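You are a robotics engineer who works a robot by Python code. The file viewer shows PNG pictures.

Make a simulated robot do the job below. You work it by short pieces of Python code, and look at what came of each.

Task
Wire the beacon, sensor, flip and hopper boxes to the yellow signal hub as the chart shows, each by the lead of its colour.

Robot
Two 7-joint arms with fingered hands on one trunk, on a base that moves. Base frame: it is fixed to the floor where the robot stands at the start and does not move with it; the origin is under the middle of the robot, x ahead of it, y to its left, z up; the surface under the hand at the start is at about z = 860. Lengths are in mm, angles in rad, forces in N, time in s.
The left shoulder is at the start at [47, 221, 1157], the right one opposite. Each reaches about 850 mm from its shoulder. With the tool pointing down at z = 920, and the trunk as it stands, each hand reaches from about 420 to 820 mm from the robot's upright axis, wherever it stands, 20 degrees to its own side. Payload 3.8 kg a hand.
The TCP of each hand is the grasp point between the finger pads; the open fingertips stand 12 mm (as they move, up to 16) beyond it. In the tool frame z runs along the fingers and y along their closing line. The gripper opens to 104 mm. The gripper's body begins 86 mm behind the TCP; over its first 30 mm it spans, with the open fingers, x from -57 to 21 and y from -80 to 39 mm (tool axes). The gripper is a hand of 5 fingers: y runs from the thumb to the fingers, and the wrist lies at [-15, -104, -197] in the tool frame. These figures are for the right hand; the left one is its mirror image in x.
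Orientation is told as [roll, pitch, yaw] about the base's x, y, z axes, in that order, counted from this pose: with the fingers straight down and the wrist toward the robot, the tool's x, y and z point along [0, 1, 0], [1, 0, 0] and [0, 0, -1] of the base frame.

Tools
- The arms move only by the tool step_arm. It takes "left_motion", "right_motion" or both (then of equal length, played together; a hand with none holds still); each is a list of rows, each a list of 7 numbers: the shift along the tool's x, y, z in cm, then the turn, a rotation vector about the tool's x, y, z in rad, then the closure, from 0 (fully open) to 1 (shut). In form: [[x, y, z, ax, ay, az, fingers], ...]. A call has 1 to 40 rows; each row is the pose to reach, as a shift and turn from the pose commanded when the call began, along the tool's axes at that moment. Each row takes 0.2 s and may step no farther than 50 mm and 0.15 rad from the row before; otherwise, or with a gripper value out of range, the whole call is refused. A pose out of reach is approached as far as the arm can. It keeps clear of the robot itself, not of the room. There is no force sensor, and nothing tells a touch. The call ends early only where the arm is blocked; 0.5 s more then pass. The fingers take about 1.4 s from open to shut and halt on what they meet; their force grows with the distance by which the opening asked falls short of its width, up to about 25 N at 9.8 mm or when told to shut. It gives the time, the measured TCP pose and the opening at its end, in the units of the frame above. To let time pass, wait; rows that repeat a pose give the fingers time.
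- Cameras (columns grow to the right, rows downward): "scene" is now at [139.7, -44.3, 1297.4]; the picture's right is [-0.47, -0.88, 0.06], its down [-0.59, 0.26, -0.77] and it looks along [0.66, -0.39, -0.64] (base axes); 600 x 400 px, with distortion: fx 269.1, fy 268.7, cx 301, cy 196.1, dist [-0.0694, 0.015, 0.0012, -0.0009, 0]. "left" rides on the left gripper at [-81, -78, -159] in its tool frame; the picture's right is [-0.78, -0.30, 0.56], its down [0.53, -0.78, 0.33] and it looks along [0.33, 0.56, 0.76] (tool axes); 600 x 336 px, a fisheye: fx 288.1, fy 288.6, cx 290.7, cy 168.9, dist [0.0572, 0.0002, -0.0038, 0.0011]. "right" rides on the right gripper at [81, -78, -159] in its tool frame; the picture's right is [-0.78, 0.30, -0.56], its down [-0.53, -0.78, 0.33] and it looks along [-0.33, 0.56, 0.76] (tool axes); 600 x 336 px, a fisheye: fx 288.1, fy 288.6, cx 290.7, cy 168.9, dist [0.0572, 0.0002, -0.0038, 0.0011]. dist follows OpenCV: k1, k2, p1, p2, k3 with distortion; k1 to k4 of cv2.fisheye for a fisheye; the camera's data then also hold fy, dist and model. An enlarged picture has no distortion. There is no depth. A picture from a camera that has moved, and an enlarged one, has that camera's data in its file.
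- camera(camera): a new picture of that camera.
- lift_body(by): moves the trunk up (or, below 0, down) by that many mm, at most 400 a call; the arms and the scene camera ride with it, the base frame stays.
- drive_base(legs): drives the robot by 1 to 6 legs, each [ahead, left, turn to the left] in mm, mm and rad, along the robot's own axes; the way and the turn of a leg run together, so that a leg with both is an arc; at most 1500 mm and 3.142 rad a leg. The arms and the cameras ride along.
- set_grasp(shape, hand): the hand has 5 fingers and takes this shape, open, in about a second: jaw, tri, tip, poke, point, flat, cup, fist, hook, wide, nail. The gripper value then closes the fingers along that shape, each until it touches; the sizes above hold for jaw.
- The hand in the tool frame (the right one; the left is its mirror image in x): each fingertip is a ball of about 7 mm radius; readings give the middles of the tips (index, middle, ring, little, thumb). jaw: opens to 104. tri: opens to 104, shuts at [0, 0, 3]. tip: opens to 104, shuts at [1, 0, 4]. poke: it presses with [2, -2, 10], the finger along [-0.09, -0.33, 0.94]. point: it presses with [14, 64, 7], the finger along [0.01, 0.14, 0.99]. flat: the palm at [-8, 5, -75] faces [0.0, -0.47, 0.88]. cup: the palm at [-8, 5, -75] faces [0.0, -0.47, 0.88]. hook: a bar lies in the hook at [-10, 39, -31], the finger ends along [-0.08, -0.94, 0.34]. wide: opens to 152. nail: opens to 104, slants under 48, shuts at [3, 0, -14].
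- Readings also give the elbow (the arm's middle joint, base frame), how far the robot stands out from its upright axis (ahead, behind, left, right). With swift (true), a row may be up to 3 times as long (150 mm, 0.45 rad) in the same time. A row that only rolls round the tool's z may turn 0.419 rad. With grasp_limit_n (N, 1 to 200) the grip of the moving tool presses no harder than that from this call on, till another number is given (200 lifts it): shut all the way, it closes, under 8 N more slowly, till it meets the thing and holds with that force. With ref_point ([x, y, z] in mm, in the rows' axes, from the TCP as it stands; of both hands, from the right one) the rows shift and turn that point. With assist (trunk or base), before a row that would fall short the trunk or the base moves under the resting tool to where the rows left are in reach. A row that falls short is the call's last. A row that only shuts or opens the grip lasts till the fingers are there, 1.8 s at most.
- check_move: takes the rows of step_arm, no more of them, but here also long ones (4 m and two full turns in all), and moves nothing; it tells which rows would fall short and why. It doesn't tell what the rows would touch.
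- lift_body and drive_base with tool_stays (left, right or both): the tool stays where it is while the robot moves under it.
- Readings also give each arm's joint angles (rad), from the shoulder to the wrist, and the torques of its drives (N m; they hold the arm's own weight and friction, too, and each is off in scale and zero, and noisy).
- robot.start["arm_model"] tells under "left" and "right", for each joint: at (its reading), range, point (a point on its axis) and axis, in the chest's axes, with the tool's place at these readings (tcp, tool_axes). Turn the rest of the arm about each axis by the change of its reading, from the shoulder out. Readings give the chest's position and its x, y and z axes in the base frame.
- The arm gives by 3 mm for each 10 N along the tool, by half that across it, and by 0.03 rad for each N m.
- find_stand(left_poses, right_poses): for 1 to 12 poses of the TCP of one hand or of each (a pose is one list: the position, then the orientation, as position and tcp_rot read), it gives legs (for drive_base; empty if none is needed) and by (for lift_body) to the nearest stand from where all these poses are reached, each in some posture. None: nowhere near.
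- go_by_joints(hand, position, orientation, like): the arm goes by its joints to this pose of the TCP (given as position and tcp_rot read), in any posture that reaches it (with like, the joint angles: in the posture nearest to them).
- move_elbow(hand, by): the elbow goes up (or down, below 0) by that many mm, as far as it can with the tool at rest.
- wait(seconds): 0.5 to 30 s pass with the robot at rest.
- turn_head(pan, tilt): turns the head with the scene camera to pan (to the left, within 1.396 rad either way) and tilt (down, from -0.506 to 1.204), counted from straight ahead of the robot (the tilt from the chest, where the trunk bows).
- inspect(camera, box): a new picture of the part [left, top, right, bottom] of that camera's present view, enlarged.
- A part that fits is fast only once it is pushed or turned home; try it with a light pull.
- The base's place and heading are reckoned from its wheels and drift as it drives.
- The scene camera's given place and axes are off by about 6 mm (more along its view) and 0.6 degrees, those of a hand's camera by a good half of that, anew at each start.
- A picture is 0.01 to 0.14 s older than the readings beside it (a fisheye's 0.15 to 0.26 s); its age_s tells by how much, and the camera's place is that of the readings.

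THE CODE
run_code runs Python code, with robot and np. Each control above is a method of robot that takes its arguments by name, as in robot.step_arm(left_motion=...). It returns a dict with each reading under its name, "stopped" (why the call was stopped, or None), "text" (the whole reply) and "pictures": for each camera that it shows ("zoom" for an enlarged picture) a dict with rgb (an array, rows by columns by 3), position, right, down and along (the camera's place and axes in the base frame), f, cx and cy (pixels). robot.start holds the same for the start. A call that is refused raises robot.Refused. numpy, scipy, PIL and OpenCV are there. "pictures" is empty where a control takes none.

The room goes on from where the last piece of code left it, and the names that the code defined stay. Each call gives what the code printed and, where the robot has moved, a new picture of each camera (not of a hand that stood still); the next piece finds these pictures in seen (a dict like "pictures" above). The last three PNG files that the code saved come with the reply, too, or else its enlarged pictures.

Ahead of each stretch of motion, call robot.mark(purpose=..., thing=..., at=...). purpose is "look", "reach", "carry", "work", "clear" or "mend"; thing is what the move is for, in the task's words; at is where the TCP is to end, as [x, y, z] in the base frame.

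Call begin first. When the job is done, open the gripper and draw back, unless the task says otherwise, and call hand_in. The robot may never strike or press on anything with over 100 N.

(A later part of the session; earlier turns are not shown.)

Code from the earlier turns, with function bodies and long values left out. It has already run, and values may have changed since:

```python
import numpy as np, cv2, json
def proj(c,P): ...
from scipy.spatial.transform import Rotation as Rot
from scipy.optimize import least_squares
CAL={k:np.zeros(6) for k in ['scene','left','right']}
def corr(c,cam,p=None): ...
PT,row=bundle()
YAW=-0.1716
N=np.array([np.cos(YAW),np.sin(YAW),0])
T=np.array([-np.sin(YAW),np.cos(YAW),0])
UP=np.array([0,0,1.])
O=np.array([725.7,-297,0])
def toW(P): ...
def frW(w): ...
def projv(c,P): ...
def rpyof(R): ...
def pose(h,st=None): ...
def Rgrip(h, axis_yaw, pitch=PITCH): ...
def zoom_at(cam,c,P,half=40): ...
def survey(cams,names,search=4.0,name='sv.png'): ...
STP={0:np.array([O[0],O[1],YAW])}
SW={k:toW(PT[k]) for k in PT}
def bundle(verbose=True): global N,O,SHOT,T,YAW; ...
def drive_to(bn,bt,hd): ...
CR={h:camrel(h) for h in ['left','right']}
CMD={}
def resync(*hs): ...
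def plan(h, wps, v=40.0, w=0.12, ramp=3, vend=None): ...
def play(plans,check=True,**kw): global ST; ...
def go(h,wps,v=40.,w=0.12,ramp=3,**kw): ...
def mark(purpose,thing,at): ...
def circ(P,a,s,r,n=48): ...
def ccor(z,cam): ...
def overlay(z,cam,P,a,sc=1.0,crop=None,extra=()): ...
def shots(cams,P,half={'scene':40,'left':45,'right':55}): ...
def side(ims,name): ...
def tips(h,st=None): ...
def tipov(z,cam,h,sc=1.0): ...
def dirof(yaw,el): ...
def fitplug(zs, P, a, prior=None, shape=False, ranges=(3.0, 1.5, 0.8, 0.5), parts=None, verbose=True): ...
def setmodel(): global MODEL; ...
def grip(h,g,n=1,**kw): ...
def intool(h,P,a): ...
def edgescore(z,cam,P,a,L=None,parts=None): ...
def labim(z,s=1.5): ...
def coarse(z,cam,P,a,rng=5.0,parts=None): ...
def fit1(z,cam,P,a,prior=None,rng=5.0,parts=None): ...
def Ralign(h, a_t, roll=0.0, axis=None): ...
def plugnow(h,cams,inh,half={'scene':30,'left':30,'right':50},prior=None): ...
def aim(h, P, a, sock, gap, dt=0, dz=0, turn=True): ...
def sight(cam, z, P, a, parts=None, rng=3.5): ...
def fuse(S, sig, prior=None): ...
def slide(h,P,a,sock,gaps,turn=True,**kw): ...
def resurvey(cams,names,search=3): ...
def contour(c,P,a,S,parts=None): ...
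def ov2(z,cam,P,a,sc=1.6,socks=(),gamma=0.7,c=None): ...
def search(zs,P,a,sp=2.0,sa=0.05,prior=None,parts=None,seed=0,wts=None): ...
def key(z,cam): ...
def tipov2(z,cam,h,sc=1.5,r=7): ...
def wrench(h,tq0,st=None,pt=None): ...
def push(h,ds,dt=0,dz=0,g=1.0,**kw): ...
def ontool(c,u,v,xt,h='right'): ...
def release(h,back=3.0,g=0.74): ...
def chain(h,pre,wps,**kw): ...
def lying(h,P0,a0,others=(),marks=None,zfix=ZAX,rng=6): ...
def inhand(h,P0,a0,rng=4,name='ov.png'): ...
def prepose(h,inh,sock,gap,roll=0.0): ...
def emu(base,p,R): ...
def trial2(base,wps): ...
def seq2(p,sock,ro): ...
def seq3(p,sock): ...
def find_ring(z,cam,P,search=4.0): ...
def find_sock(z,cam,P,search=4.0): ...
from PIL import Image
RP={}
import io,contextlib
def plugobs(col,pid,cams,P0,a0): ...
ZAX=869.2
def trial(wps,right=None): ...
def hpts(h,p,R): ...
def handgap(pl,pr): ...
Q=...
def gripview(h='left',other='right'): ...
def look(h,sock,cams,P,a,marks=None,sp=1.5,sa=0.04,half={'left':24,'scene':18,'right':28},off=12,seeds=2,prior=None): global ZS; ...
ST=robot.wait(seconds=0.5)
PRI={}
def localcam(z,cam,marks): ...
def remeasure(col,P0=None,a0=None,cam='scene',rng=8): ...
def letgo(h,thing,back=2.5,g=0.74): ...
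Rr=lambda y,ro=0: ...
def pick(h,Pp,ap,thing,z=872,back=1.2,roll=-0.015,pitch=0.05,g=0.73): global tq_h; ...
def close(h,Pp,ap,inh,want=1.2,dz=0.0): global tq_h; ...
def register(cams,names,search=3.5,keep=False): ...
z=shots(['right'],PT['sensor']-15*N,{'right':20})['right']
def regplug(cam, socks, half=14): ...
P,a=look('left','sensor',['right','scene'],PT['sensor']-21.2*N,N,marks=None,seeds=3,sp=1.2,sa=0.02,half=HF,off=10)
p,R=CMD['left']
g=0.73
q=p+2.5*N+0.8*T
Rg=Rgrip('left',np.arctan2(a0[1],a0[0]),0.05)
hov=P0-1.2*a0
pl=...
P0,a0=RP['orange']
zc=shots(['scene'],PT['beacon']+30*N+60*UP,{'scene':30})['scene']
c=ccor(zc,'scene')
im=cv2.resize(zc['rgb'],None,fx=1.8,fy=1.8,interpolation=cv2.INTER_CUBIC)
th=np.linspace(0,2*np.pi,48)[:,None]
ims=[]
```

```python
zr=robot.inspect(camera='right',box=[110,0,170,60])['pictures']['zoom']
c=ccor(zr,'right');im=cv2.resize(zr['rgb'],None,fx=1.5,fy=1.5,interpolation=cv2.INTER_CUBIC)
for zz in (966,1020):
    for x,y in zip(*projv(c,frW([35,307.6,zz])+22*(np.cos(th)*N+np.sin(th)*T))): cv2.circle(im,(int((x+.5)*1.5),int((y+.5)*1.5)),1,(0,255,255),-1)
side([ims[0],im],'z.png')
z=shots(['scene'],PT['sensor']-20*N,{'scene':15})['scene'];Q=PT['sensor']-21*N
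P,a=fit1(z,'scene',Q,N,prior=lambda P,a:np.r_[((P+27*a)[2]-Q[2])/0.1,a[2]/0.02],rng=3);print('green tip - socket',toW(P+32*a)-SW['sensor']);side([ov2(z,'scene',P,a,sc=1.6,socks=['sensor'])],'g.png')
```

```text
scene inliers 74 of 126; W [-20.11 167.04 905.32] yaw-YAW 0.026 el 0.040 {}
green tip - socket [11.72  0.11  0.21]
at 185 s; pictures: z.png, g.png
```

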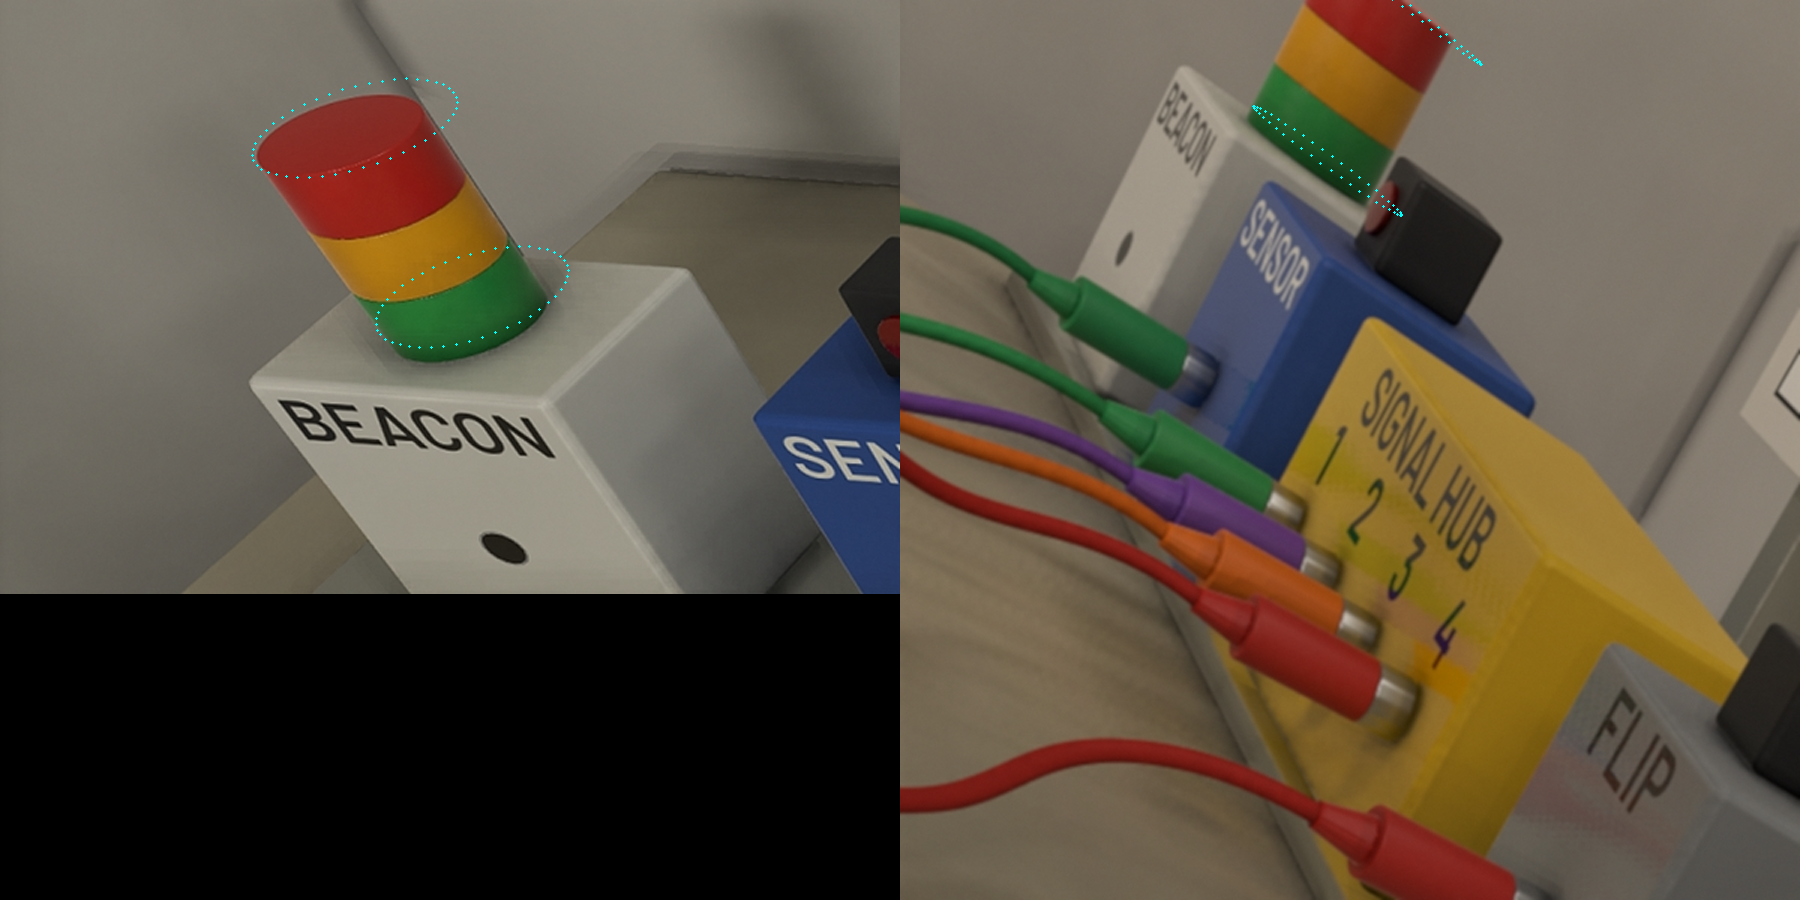

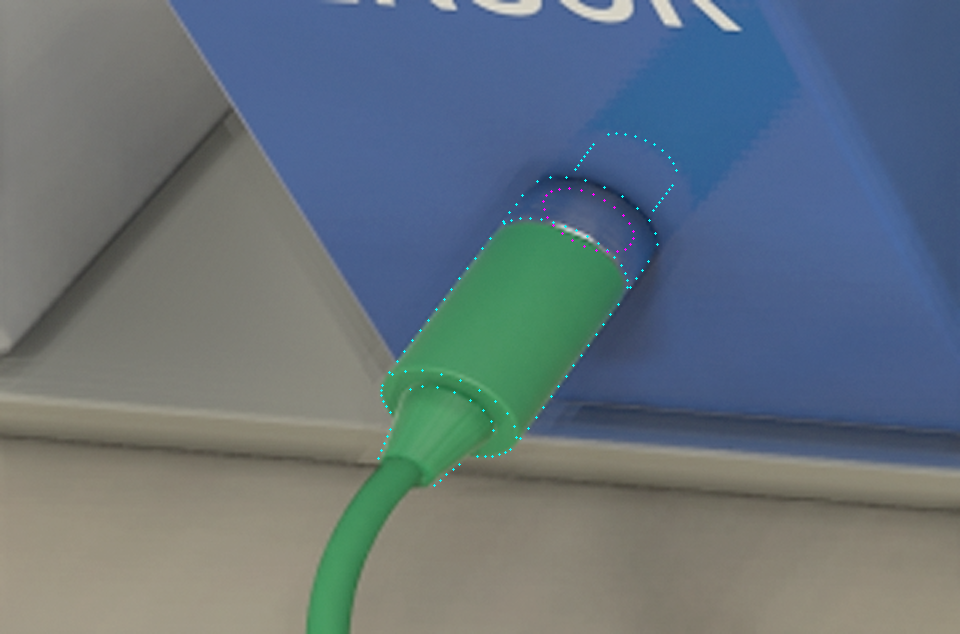

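```python
Pp=frW([-265.2,-574.0,ZAX]);ap=dirof(YAW-1.527,0)
r=pick('left',Pp,ap,'free plug of the orange lead',z=871.2,g=0.74)
INH=inhand('left',Pp,ap)
```

```text
left rows 6 at W [-266.   -573.31  873.7 ] err W [-0.74 -0.51  2.5 ] rot err [0.0018, 0.0041, 0.0024] width 27.3 elbow [-319.26 -236.27 1131.7 ]
   q [ 0.99  0.05 -1.72  1.57  0.32 -1.59  1.92] tq [10.71 -3.48  7.85  1.8  -0.19 -0.51 -0.03]
force [-0.69  0.92 -2.14] [[-9.3, 20.1, 4.6], [7.5, 21.6, 4.2], [24.7, -6.2, -55.1], [36.5, -7.9, -62.2], [0.7, -21.7, 2.6]]
left inliers 96 of 100; W [-264.11 -572.02  868.78] yaw-YAW -1.528 el 0.012 {}
own camera: in tool [1.43 1.89 4.87] [-0.999, -0.003, 0.036]
at 186 s; pictures: scene, left, ov.png
```

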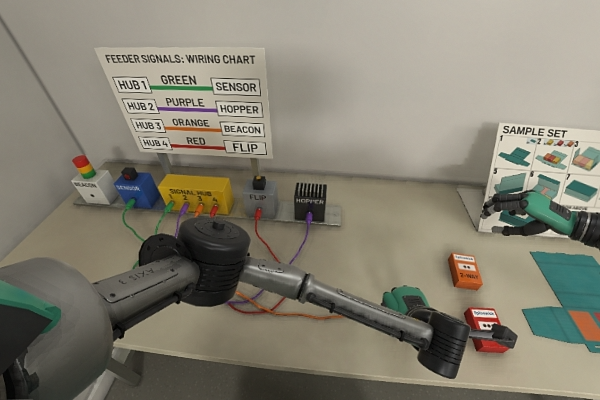

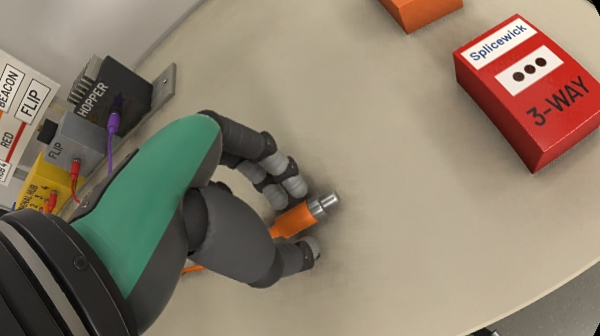

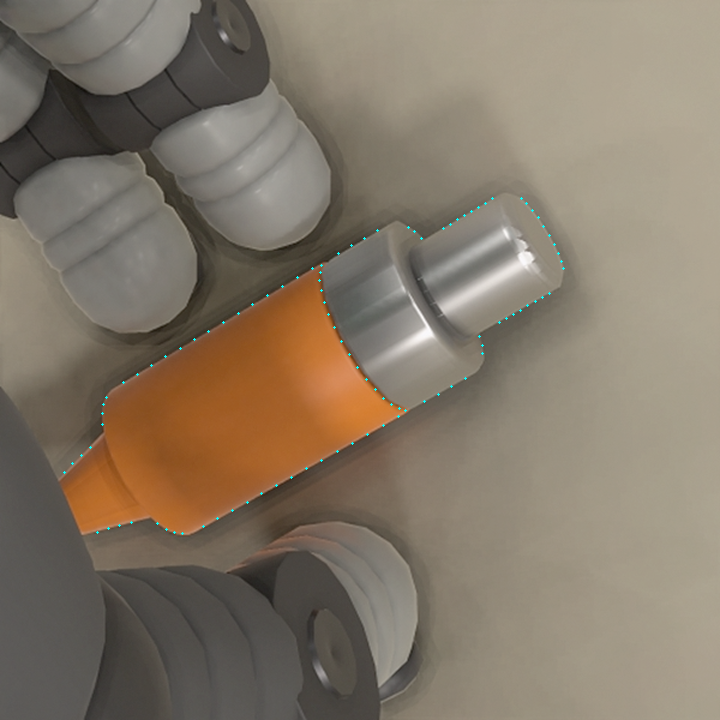

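```python
def inhand(h,P0,a0,rng=4,name='ov.png'):
    z=shots([h],P0+9*a0,{h:50})[h];P,a=fit1(z,h,P0,a0,rng=rng)
    Rc=np.c_[z['right'],z['down'],z['along']];Rt=Rc@CR[h][1].T;pt_=z['position']-Rt@CR[h][0]
    pt,at=Rt.T@(P-pt_),Rt.T@a;print('own camera: in tool',pt,np.round(at,3).tolist(),'TCP W',toW(pt_));side([ov2(z,h,P,a,sc=1.2)],name)
    return pt,at
INH=inhand('left',Pp,ap)
INH=close('left',Pp,ap,INH,dz=-1.0)
```

```text
left inliers 97 of 100; W [-264.11 -572.02  868.78] yaw-YAW -1.528 el 0.012 {}
own camera: in tool [1.78 1.63 4.84] [-0.999, -0.007, 0.034] TCP W [-265.73 -573.66  873.67]
left rows 5 at W [-263.2  -568.27  872.1 ] err W [0.55 1.48 1.88] rot err [0.0029, 0.0021, 0.0024] width 17.4 elbow [-313.67 -231.56 1139.  ]
   q [ 1.    0.06 -1.74  1.58  0.33 -1.58  1.94] tq [10.59 -4.15  7.72  1.72 -0.01 -0.38 -0.02]
187.9 [[-7.9, 14.2, 2.8], [9.1, 14.0, 3.0], [24.4, -6.0, -64.5], [36.6, -5.9, -70.6], [-2.0, -11.3, 1.5]] [-0.42 -0.45 -0.86]
left inliers 85 of 100; W [-260.54 -574.09  866.96] yaw-YAW -1.493 el 0.017 {}
own camera: in tool [-1.8   3.53  4.14] [-0.999, 0.03, 0.029] TCP W [-264.23 -572.27  870.95]
at 188 s; pictures: scene, left, ov.png
```

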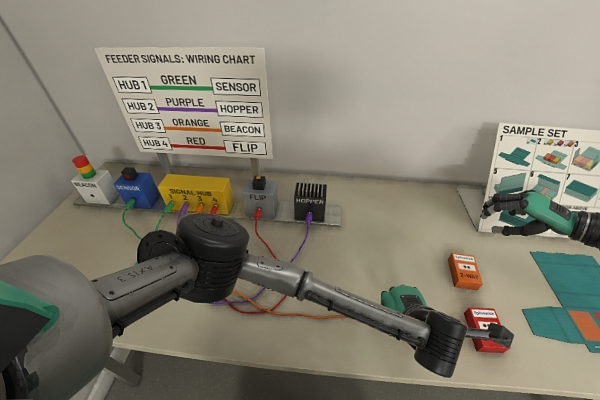

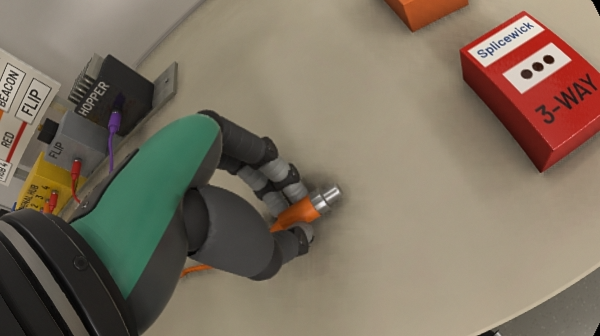

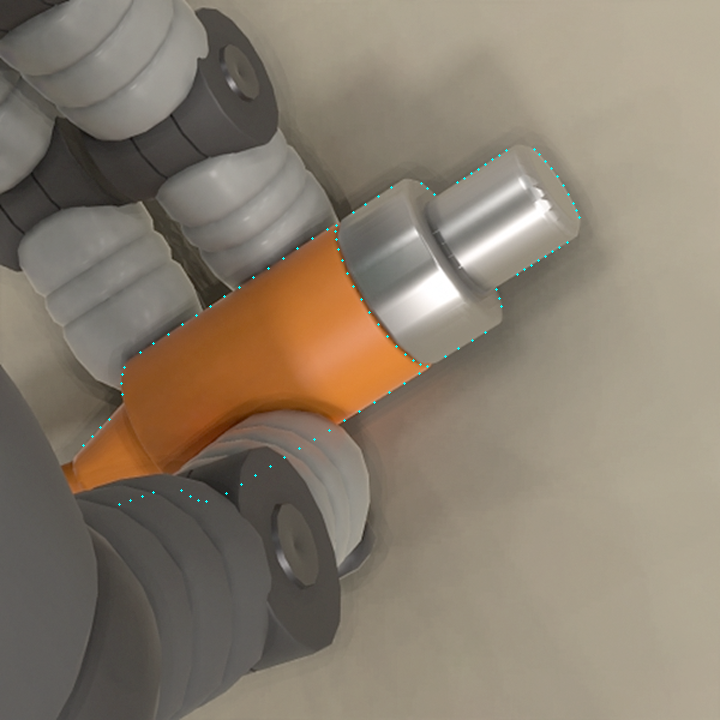

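```python
pm,Rm=pose('right');print('right tips W',[toW(pm+Rm@np.array(f)) for f in ST['right_fingertips']])
p,R=CMD['left'];tgt=frW([-125,-340,1090])
wps=[(p+50*UP,R,1),(frW([-205,-500,1020]),Rr(-1.3),1),(tgt,Rr(-0.85),1)]
pl=plan('left',wps,v=42);print(len(pl),handgap(pl,[(*CMD['right'],0.72)]).min())
mark('carry','orange lead to the beacon box',PT['beacon']-39*N)
r=play({'left':pl})
p,R=CMD['left'];INH=inhand('left',p+R@INH[0],R@INH[1]);print(ST['left_fingertips'],ST['stands out'])
```

```text
right tips W [array([ -70.01, -748.19, 1010.19]), array([ -55.77, -759.23, 1009.95]), array([ -78.36, -816.82, 1040.07]), array([ -70.97, -827.95, 1043.09]), array([ -83.4 , -781.02,  983.99])]
11 167.0
left rows 11 at W [-123.75 -340.52 1090.5 ] err W [ 1.25 -0.52  0.5 ] rot err [0.0049, -0.001, 0.0014] width 16.6 elbow [-273.6   -63.08 1308.3 ]
   q [ 1.63  0.67 -1.65  1.96  1.02 -1.86  2.17] tq [13.7  -1.14  9.99 -1.44 -0.47 -0.74  0.01]
left inliers 76 of 100; W [-118.45 -340.2  1087.01] yaw-YAW -0.814 el 0.052 {}
own camera: in tool [-2.06  3.31  4.38] [-0.999, 0.031, -0.005] TCP W [-122.45 -340.72 1091.27]
[[-8.2, 14.4, 5.0], [7.5, 14.2, 2.8], [24.2, -4.3, -66.3], [36.9, -6.6, -70.1], [-0.6, -10.9, 1.7]] [646.0, 383.0, 441.0, 515.0]
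at 191 s; pictures: scene, left, ov.png
```

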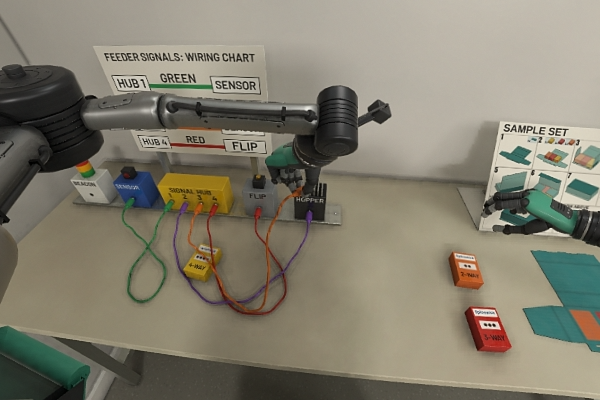

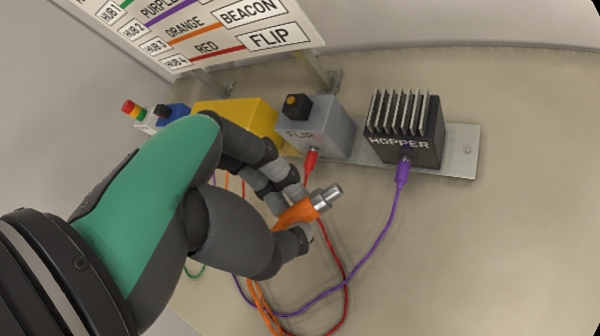

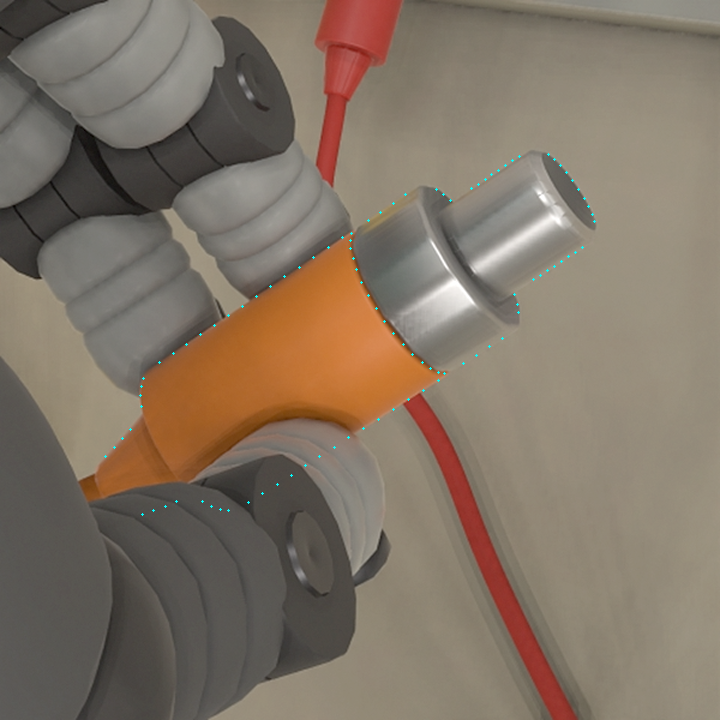

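```python
hrel=ST['robot x, y, heading'][2]-YAW
a_,l_,th_=drive_to(-615,35,hrel);print(a_,l_,th_,hrel)
bw=toW([*ST['robot x, y, heading'][:2],0]);old={h:(CMD[h][0].copy(),CMD[h][1].copy()) for h in CMD};b0=np.array(ST['robot x, y, heading'])
r=robot.drive_base(legs=[[a_,l_,0.0]]);ST=r;print(r['stopped'],r['robot x, y, heading'],r['t'])
resync('left','right');STAND=3;PRI.clear()
print('base W',toW([*r['robot x, y, heading'][:2],0]),r['robot x, y, heading'][2]-YAW,toW(CMD['left'][0]),toW(CMD['right'][0]),r['left_fingertips'])
p,R=CMD['left'];INH=inhand('left',p+R@INH[0],R@INH[1])
```

```text
-91.39703130046485 413.7144574570835 0.0 -0.2038390115788545
None [121.0, -148.3, -0.367] 194.0
base W [-616.57   51.23    0.  ] -0.1988390115788545 [-131.23   99.64 1090.4 ] [ -79.09 -328.17  999.3 ] [[-8.2, 14.4, 5.0], [7.5, 14.2, 2.8], [24.2, -4.3, -66.3], [36.9, -6.6, -70.1], [-0.6, -10.9, 1.7]]
left inliers 72 of 100; W [-126.78   99.08 1087.14] yaw-YAW -0.806 el 0.036 {}
own camera: in tool [-2.23  3.23  4.64] [-1.0, 0.029, 0.009] TCP W [-130.83   98.7  1091.64]
at 194 s; pictures: scene, right, left, ov.png
```

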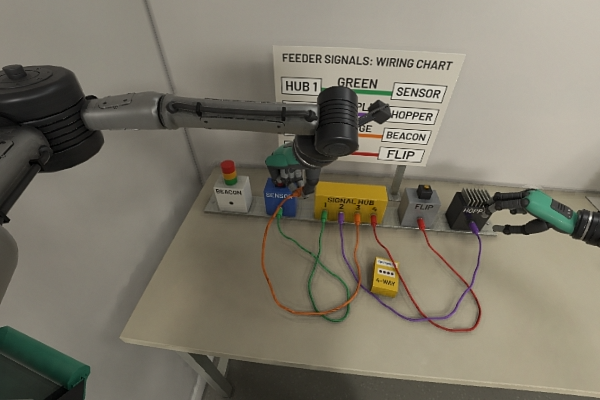

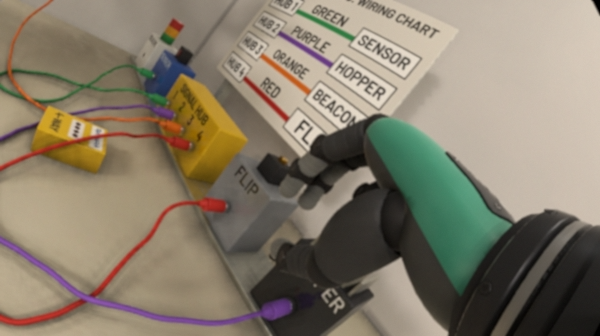

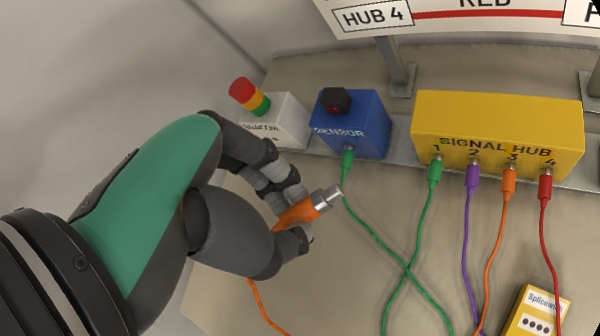

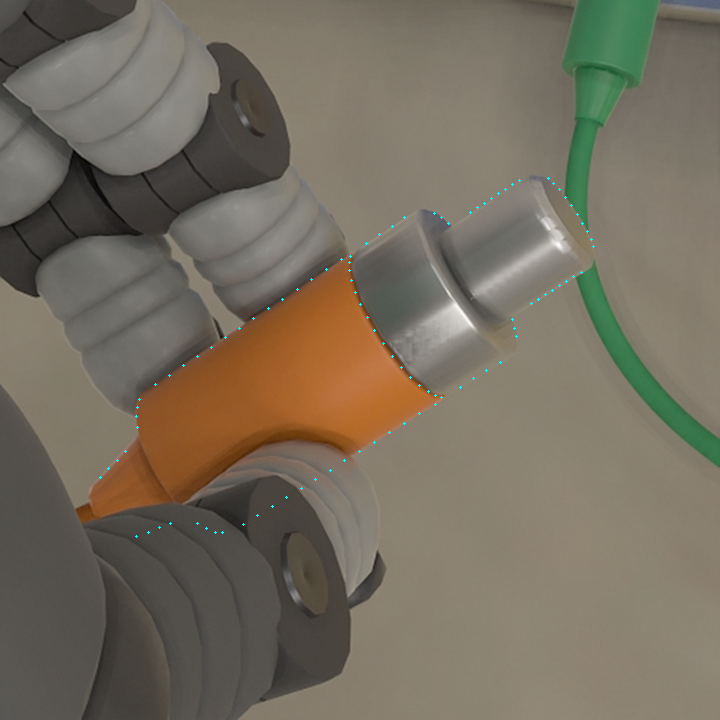

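```python
o11=survey(['scene','right','left'],['beacon'],search=14)
ob=[(PT[o[0]].copy(),o[1],o[2],o[3],o[4],0.15) for o in o11]
ims=[]
for cam,hf,ks in (('scene',18,['sensor','h1','h4','flip','hopper']),('left',26,['sensor','h1','h4']),('right',24,['h4','flip'])):
    c=robot.camera(camera=cam)['pictures'][cam]
    for k in ks:
        Q=PT[k]-21*N;z=zoom_at(cam,c,Q,hf)
        if z is None: continue
        with contextlib.redirect_stdout(io.StringIO()): P,a=fit1(z,cam,Q,N,prior=lambda P,a:np.r_[((P-Q)[2] if cam!='right' else (P-Q)@T)/0.2,a[2]/0.02],rng=12)
        u,v=projv(ccor(z,cam),P[None]);ob.append((Q,cam,z,float(u[0]),float(v[0]),0.6));print(cam,k,toW(P)-toW(Q));ims.append(cv2.resize(ov2(z,cam,P,a,sc=1.0),(380,300)))
while len(ims)%5: ims.append(ims[0]*0)
Image.fromarray(np.vstack([np.hstack(ims[i:i+5]) for i in range(0,len(ims),5)])).save('ov.png')
```

```text
scene beacon d mm [-4.92 -0.97] r 5.77 rms 0.03 sc 86 px/mm 2.1 
right beacon d mm [-0.67 -0.3 ] r 5.77 rms 0.04 sc 56 px/mm 3.6 
left beacon d mm [-3.71 -1.21] r 5.81 rms 0.03 sc 61 px/mm 4.6 
scene sensor [ 0.51  3.74 -0.06]
scene h1 [ 1.13  6.15 -0.07]
scene h4 [ 0.39  5.91 -0.1 ]
scene flip [ 1.48  4.74 -0.1 ]
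scene hopper [ 2.17  4.73 -0.02]
left sensor [ 0.93  3.83 -0.12]
left h1 [ 1.58  6.36 -0.11]
left h4 [ 1.4   6.31 -0.26]
right h4 [-1.16  0.21 -1.17]
right flip [-0.42  0.26 -1.05]
at 194 s; pictures: sv.png, ov.png
```

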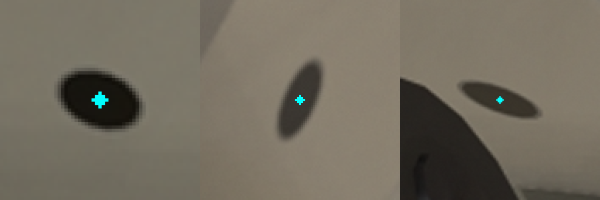

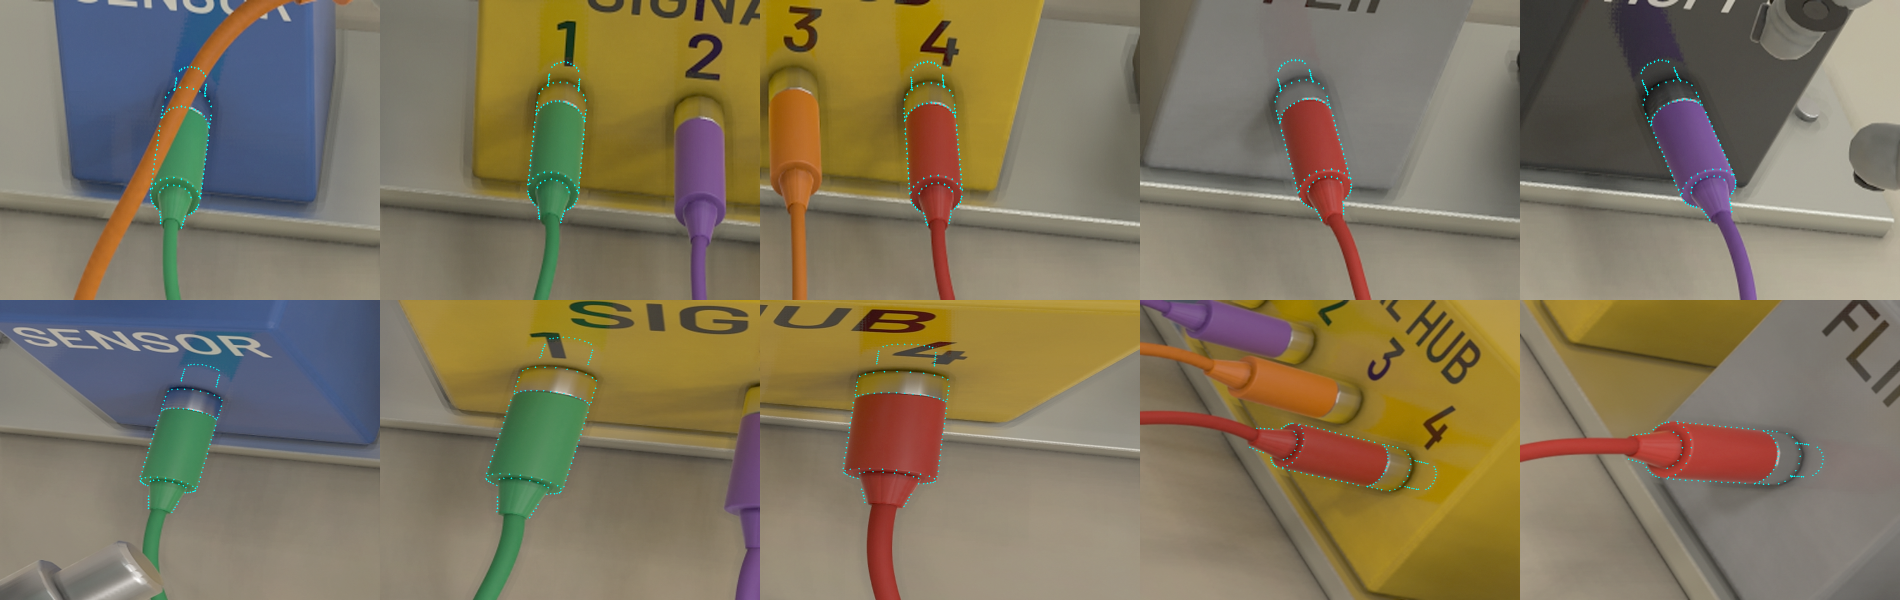

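```python
cams3=['scene','left','right'];piv=PT['h2'].copy()
def mv(x,Q): return piv+Rot.from_euler('z',x[2]*1e-3).apply(Q-piv)+x[0]*N+x[1]*T
def res3(x):
    r=[]
    for Q,cam,z,u,v,s in ob:
        h=x[3+6*cams3.index(cam):9+6*cams3.index(cam)]*[1,1,1,1e-3,1e-3,1e-3];c=corr(z,cam,CAL[cam]+h);Q2=mv(x,Q);k=c['f']/((Q2-c['position'])@c['along'])
        r+=list((proj(c,Q2)-[u,v])/k/s)
    return np.r_[r,x[3:]/np.tile([.6,.6,.6,1.5,1.5,1.5],3)]
s=least_squares(res3,np.zeros(21),loss='soft_l1');x=s.x;print(x[:3],x[3:].reshape(3,6),np.abs(s.fun).max())
O=mv(x,O*[1,1,0]+piv*[0,0,1])*[1,1,0];YAW=YAW+x[2]*1e-3;N=np.array([np.cos(YAW),np.sin(YAW),0]);T=np.array([-np.sin(YAW),np.cos(YAW),0]);STP[3]=np.array([O[0],O[1],YAW])
for k in SW: PT[k]=frW(SW[k])
for i,cam in enumerate(cams3): PRI[cam]=x[3+6*i:9+6*i]*[1,1,1,1e-3,1e-3,1e-3]
PRI.pop('left')
print('base W',toW([*ST['robot x, y, heading'][:2],0]),ST['robot x, y, heading'][2]-YAW,toW(CMD['left'][0]))
register(['scene','right'],['beacon'])
for ro in (0,-0.1):
    print(ro,trial([([-135,220,1060],-0.5,0),([-120,300,970],-0.1,ro),([-75,308,912],0,ro),([-8,308,909],0,ro),([-30,308,960],0,ro)],right=CMD['right']).split('\n')[:-2])
```

```text
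[1.09 4.97 1.09] [[ 0.11  0.01  0.11 -0.04  0.2   0.08]
 [ 0.06  0.15 -1.17 -0.33  0.44  0.05]
 [ 0.06 -1.63  0.33  0.06  0.34 -0.74]] 3.6976733824374803
base W [-617.61   46.93    0.  ] -0.19992949686706232 [-132.22   94.82 1090.4 ]
scene ['beacon'] [ 0.07  0.07  0.1  -0.16  0.11  0.05]
right ['beacon'] [ 0.05 -1.62  0.33  0.03  0.33 -0.75]
0 ['every row is in reach']
-0.1 ['every row is in reach']
at 194 s; pictures: scene, sv.png
```

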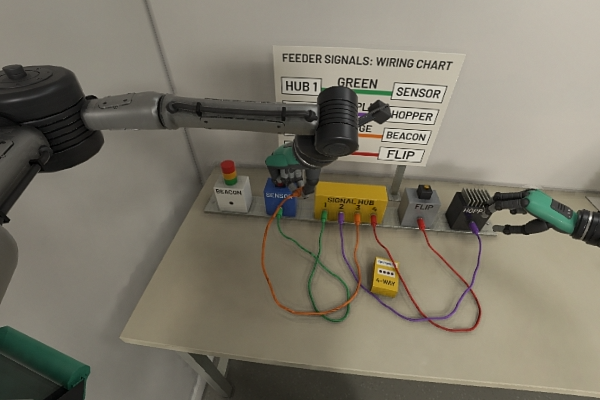

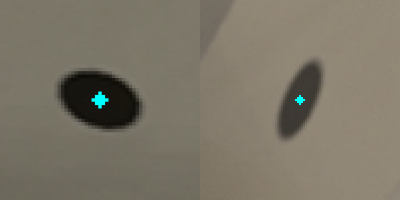

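```python
d=np.array([-1,0.022,0.019]);inh=(np.array([-0.3,3.0,3.2]),d/np.linalg.norm(d))
p1,R1=prepose('left',inh,'beacon',7.0,-0.06);print(toW(p1),rpyof(R1))
wps=[(frW([-122,210,1005]),Rr(-0.4),1),(frW([-110,300,940]),Rr(-0.08,-0.05),1),(p1-32*N+4*UP,R1,1),(p1-14*N,R1,1),(p1,R1,1)]
pl=plan('left',wps,v=38);print(len(pl),handgap(pl,[(*CMD['right'],0.72)]).min())
mark('carry','orange lead to the beacon box',p1)
r=play({'left':pl+pl[-1:]*2})
TQ0=np.array(ST['left_joint torques']);print(ST['left_fingertips'])
```

```text
[-39.38 304.44 909.47] [-0.02 -0.06  1.38]
11 331.0
left rows 13 at W [-40.48 306.11 910.4 ] err W [-1.09  1.67  0.93] rot err [0.0024, -0.0024, 0.0002] width 15.8 elbow [-301.42  380.15 1231.5 ]
   q [ 1.32  0.7  -1.75  1.25  0.97 -1.68  2.4 ] tq [16.13  1.29  8.29 -0.96 -0.41 -0.83  0.04]
[[-8.2, 14.4, 5.0], [9.3, 12.9, 2.9], [24.2, -4.3, -66.3], [36.9, -6.6, -70.1], [-0.6, -10.9, 1.7]]
at 197 s; pictures: scene, left
```

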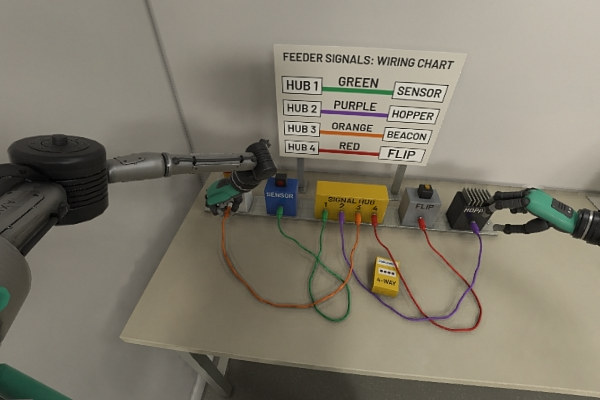

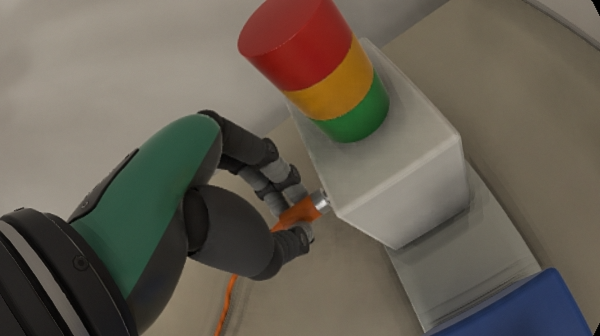

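```python
MK={'right':['beacon'],'scene':['beacon']};HF={'left':24,'scene':17,'right':22}
P,a=look('left','beacon',['right','scene'],PT['beacon']-39.5*N+0.5*T,N,marks=MK,seeds=3,sp=1.8,sa=0.03,half=HF)
```

```text
right ['beacon'] [ 0.11 -1.42  0.44 -0.56  0.56 -0.88]
scene no sockets seen
cands [(array([-5.21,  0.61,  0.55]), 0.57), (array([-5.21,  0.62,  0.55]), 0.57), (array([-5.21,  0.62,  0.55]), 0.57)]
right inliers 93 of 126; scene inliers 85 of 126; W [-37.05 306.78 908.41] yaw-YAW 0.046 el -0.043 {}
TIP - socket [-5.16  0.64  0.57] dir% [99.8   4.61 -4.31] in commanded tool [-2.25  2.32  1.24] [-1.    0.07  0.06]
at 197 s; pictures: sv.png, ov.png
```

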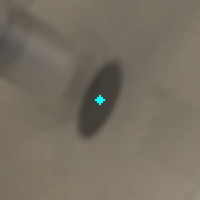

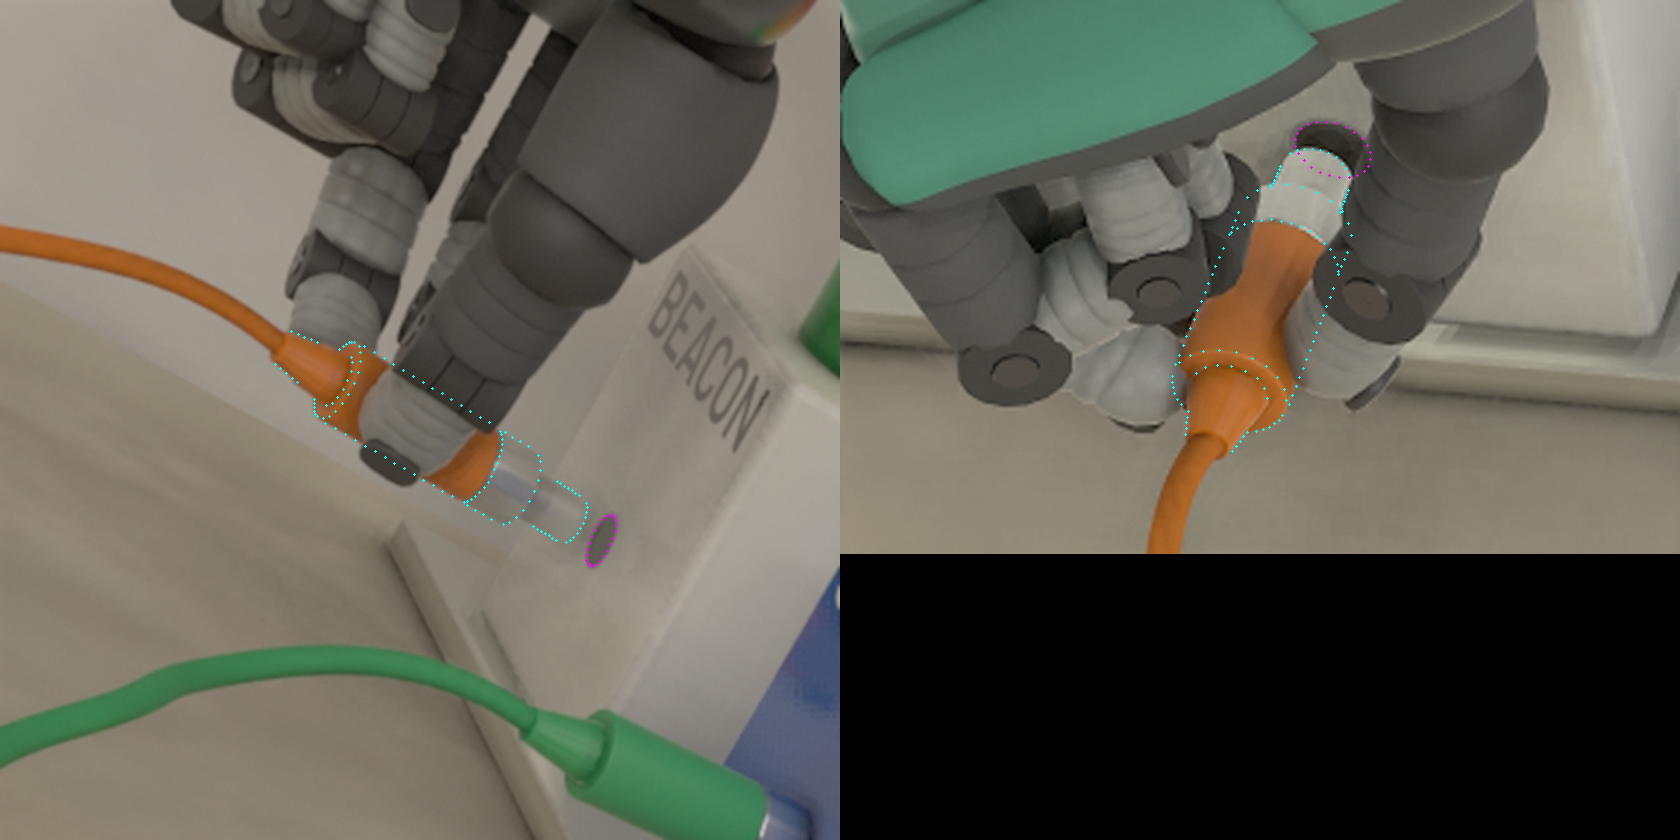

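```python
Pk,ak=P.copy(),a.copy()
pm,Rm=pose('left');i2=inhand('left',pm+Rm@INH[0],Rm@INH[1],rng=3,name='own.png')
for cam in ('right','scene'):
    Q,b,_=fitplug({cam:ZS[cam]},Pk,ak,ranges=(.6,.4),prior=lambda P,a:np.r_[(P-Pk)@T/0.3,((a@T-0.03)/0.01 if cam=='right' else (a[2]+0.04)/0.01)])
TPL={}
def settpl(cam,name,Q,half,R=45):
    c=robot.camera(camera=cam)['pictures'][cam];z=zoom_at(cam,c,Q,half);u,v=proj(ccor(z,cam),Q);iu,iv=int(round(u)),int(round(v))
    TPL[(cam,name)]=(Q.copy(),half,z['rgb'][iv-R:iv+R+1,iu-R:iu+R+1].astype(np.float32),u-iu,v-iv,R);return z['rgb'][iv-R:iv+R+1,iu-R:iu+R+1]
def regtpl(cam):
    c=robot.camera(camera=cam)['pictures'][cam];m=[]
    for (cm,name),(Q,half,t,du,dv,R) in TPL.items():
        if cm!=cam: continue
        z=zoom_at(cam,c,Q,half);u,v=proj(corr(z,cam,CAL[cam]+PRI[cam]),Q);iu,iv=int(round(u)),int(round(v));S=20
        s=cv2.matchTemplate(z['rgb'][iv-R-S:iv+R+S+1,iu-R-S:iu+R+S+1].astype(np.float32),t,cv2.TM_CCOEFF_NORMED);j,i=np.unravel_index(s.argmax(),s.shape)
        if s.max()<0.9 or min(i,j)<1 or max(i,j)>2*S-1: print(cam,name,'no match %.2f'%s.max());continue
        fi=i+0.5*(s[j,i-1]-s[j,i+1])/(s[j,i-1]-2*s[j,i]+s[j,i+1]);fj=j+0.5*(s[j-1,i]-s[j+1,i])/(s[j-1,i]-2*s[j,i]+s[j+1,i])
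        PT['_'+cam+name]=Q;m.append(('_'+cam+name,z,iu-S+fi+du,iv-S+fj+dv));print(cam,name,'%.3f shift px %.1f %.1f'%(s.max(),iu-S+fi+du-u,iv-S+fj+dv-v))
    if m: localcam(m[0][1],cam,m)
    else: SHOT[key(c,cam)]=PRI[cam].copy()
# scene: put the overlay on the visible rim of the socket
z=ZS['scene'];u,v=proj(ccor(z,'scene'),PT['beacon']);PRI['scene']=localcam(z,'scene',[('beacon',z,u-1.8,v+1.5)])
PRI['right']=SHOT[key(ZS['right'],'right')].copy()
t=[settpl('right','plug',PT['sensor']-33*N,22),settpl('scene','plug',PT['sensor']-33*N,17),settpl('scene','corner',PT['beacon']-38*T-40*UP,17)]
side([cv2.resize(x,None,fx=3,fy=3) for x in t],'t.png')
P,a=look('left','beacon',['right','scene'],Pk,ak,marks=None,seeds=2,sp=0.8,sa=0.02,half=HF)
```

```text
left inliers 52 of 100; W [-37.78 309.16 907.07] yaw-YAW 0.041 el -0.030 {}
own camera: in tool [-2.54  2.82  4.37] [-0.997, 0.06, 0.052] TCP W [-40.46 306.12 911.21]
right inliers 94 of 126; W [-37.11 306.91 908.34] yaw-YAW 0.057 el -0.043 {}
scene inliers 84 of 126; W [-36.86 306.81 908.36] yaw-YAW 0.044 el -0.045 {}
cands [(array([-5.18,  0.24,  0.63]), 0.582), (array([-5.18,  0.23,  0.64]), 0.582)]
right inliers 95 of 126; scene inliers 67 of 126; W [-37.09 306.46 908.57] yaw-YAW 0.046 el -0.043 {}
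TIP - socket [-5.2   0.32  0.73] dir% [99.8   4.63 -4.31] in commanded tool [-2.22  2.01  1.06] [-1.    0.07  0.06]
at 197 s; pictures: own.png, t.png, ov.png
```

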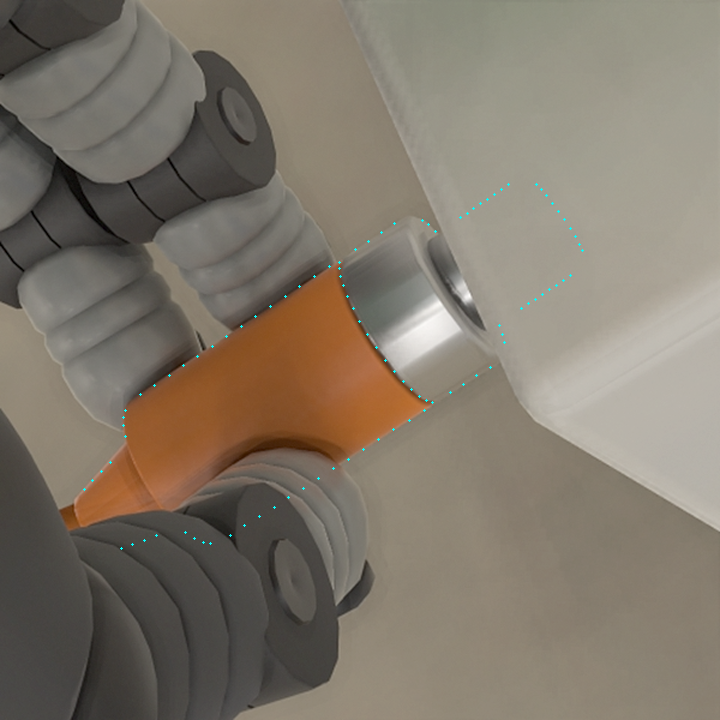

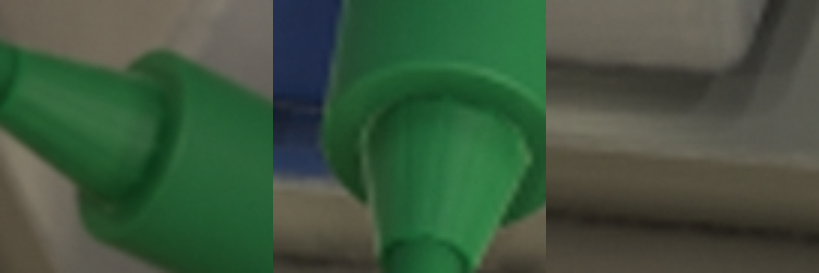

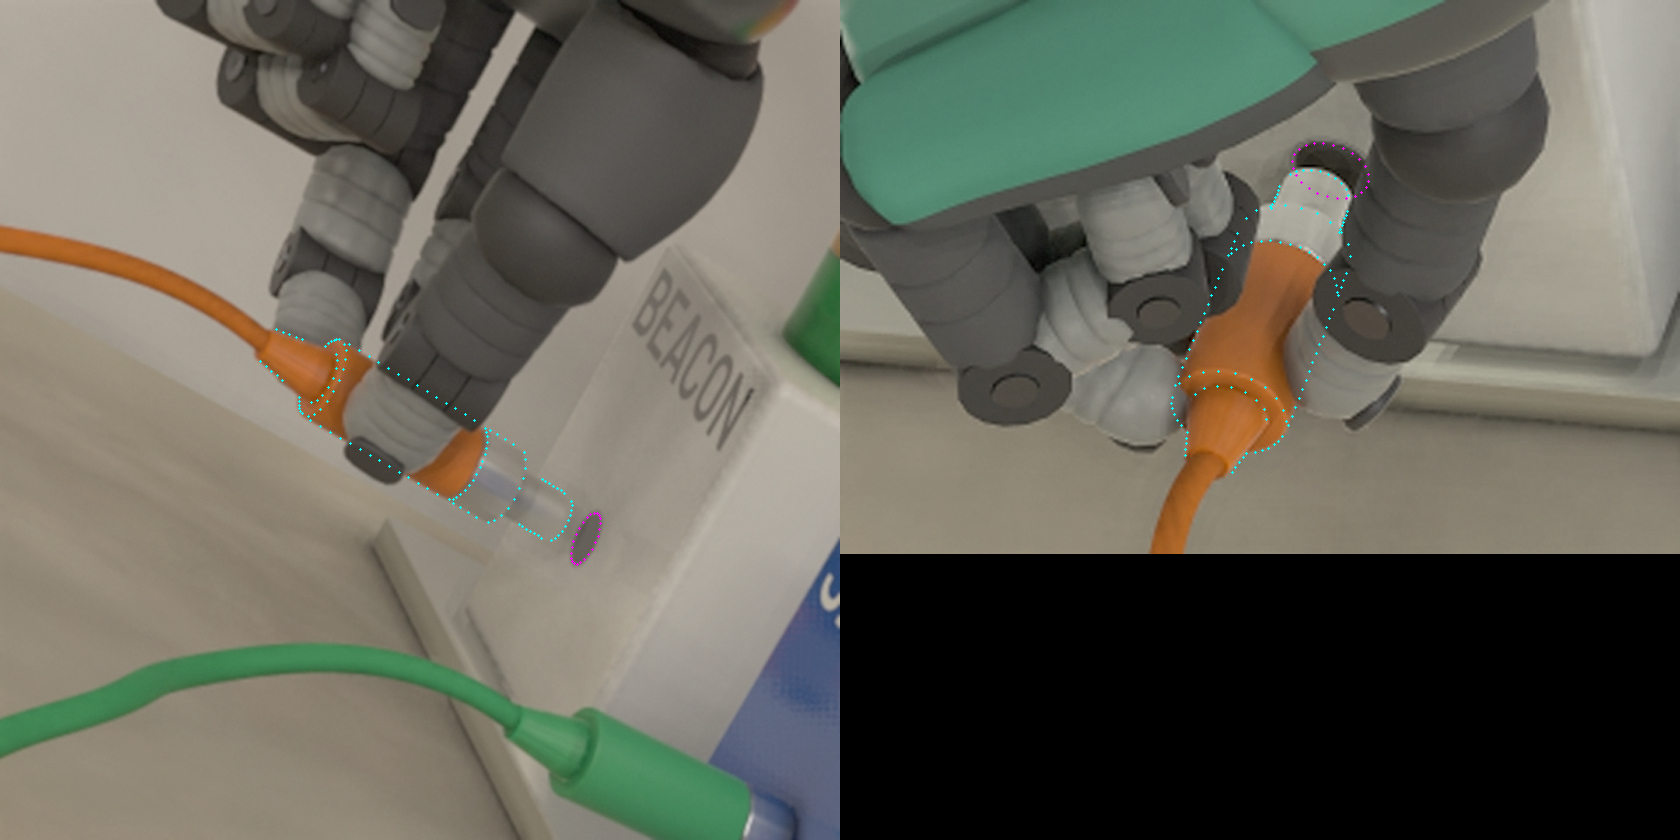

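```python
pl=[(*aim('left',P,a,'beacon',g,turn=t,dz=0.3,dt=0.0),1.0) for g,t in [(4.8,0.45),(3.8,0.92),(2.4,0.92),(1.5,0.92),(1.5,0.92),(1.5,0.92)]]
mark('work','push the orange plug into the beacon socket',pl[-1][0]+20*N)
r=play({'left':pl});print(wrench('left',TQ0)[0],ST['t'])
def lk(depth,sp=1.2,sa=0.02):
    for it in range(3):
        regtpl('right');regtpl('scene')
        zs=shots(['right','scene'],PT['beacon'],HF)
        if all(key(z,cam) in SHOT for cam,z in zs.items()): break
    return look('left','beacon',['right','scene'],PT['beacon']+(depth-32)*N,N,marks=None,seeds=3,sp=sp,sa=sa,half=HF)
P,a=lk(-1.3)
```

```text
left rows 6 at W [-37.84 305.54 907.3 ] err W [-1.99 -0.03 -0.38] rot err [0.0007, -0.0017, 0.0004] width 15.8 elbow [-301.68  385.89 1231.6 ]
   q [ 1.32  0.73 -1.76  1.29  0.93 -1.64  2.42] tq [15.62  0.67  8.65 -1.06 -0.35 -0.85  0.01]
[-0.31 -0.28  0.19] 198.0
right plug 0.998 shift px 0.3 0.7
scene plug 0.994 shift px 0.1 0.1
scene corner 0.997 shift px 0.1 0.1
cands [(array([-1.14, -0.92, -0.97]), 0.59), (array([-1.14, -0.92, -0.95]), 0.59), (array([-1.14, -0.88, -0.98]), 0.59)]
right inliers 104 of 126; scene inliers 81 of 126; W [-33.15 306.56 905.63] yaw-YAW 0.000 el -0.003 {}
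TIP - socket [-1.2  -1.04 -0.95] dir% [100.     0.03  -0.35] in commanded tool [-2.51  1.02  2.27] [-1.    0.06  0.06]
at 198 s; pictures: scene, left, ov.png
```

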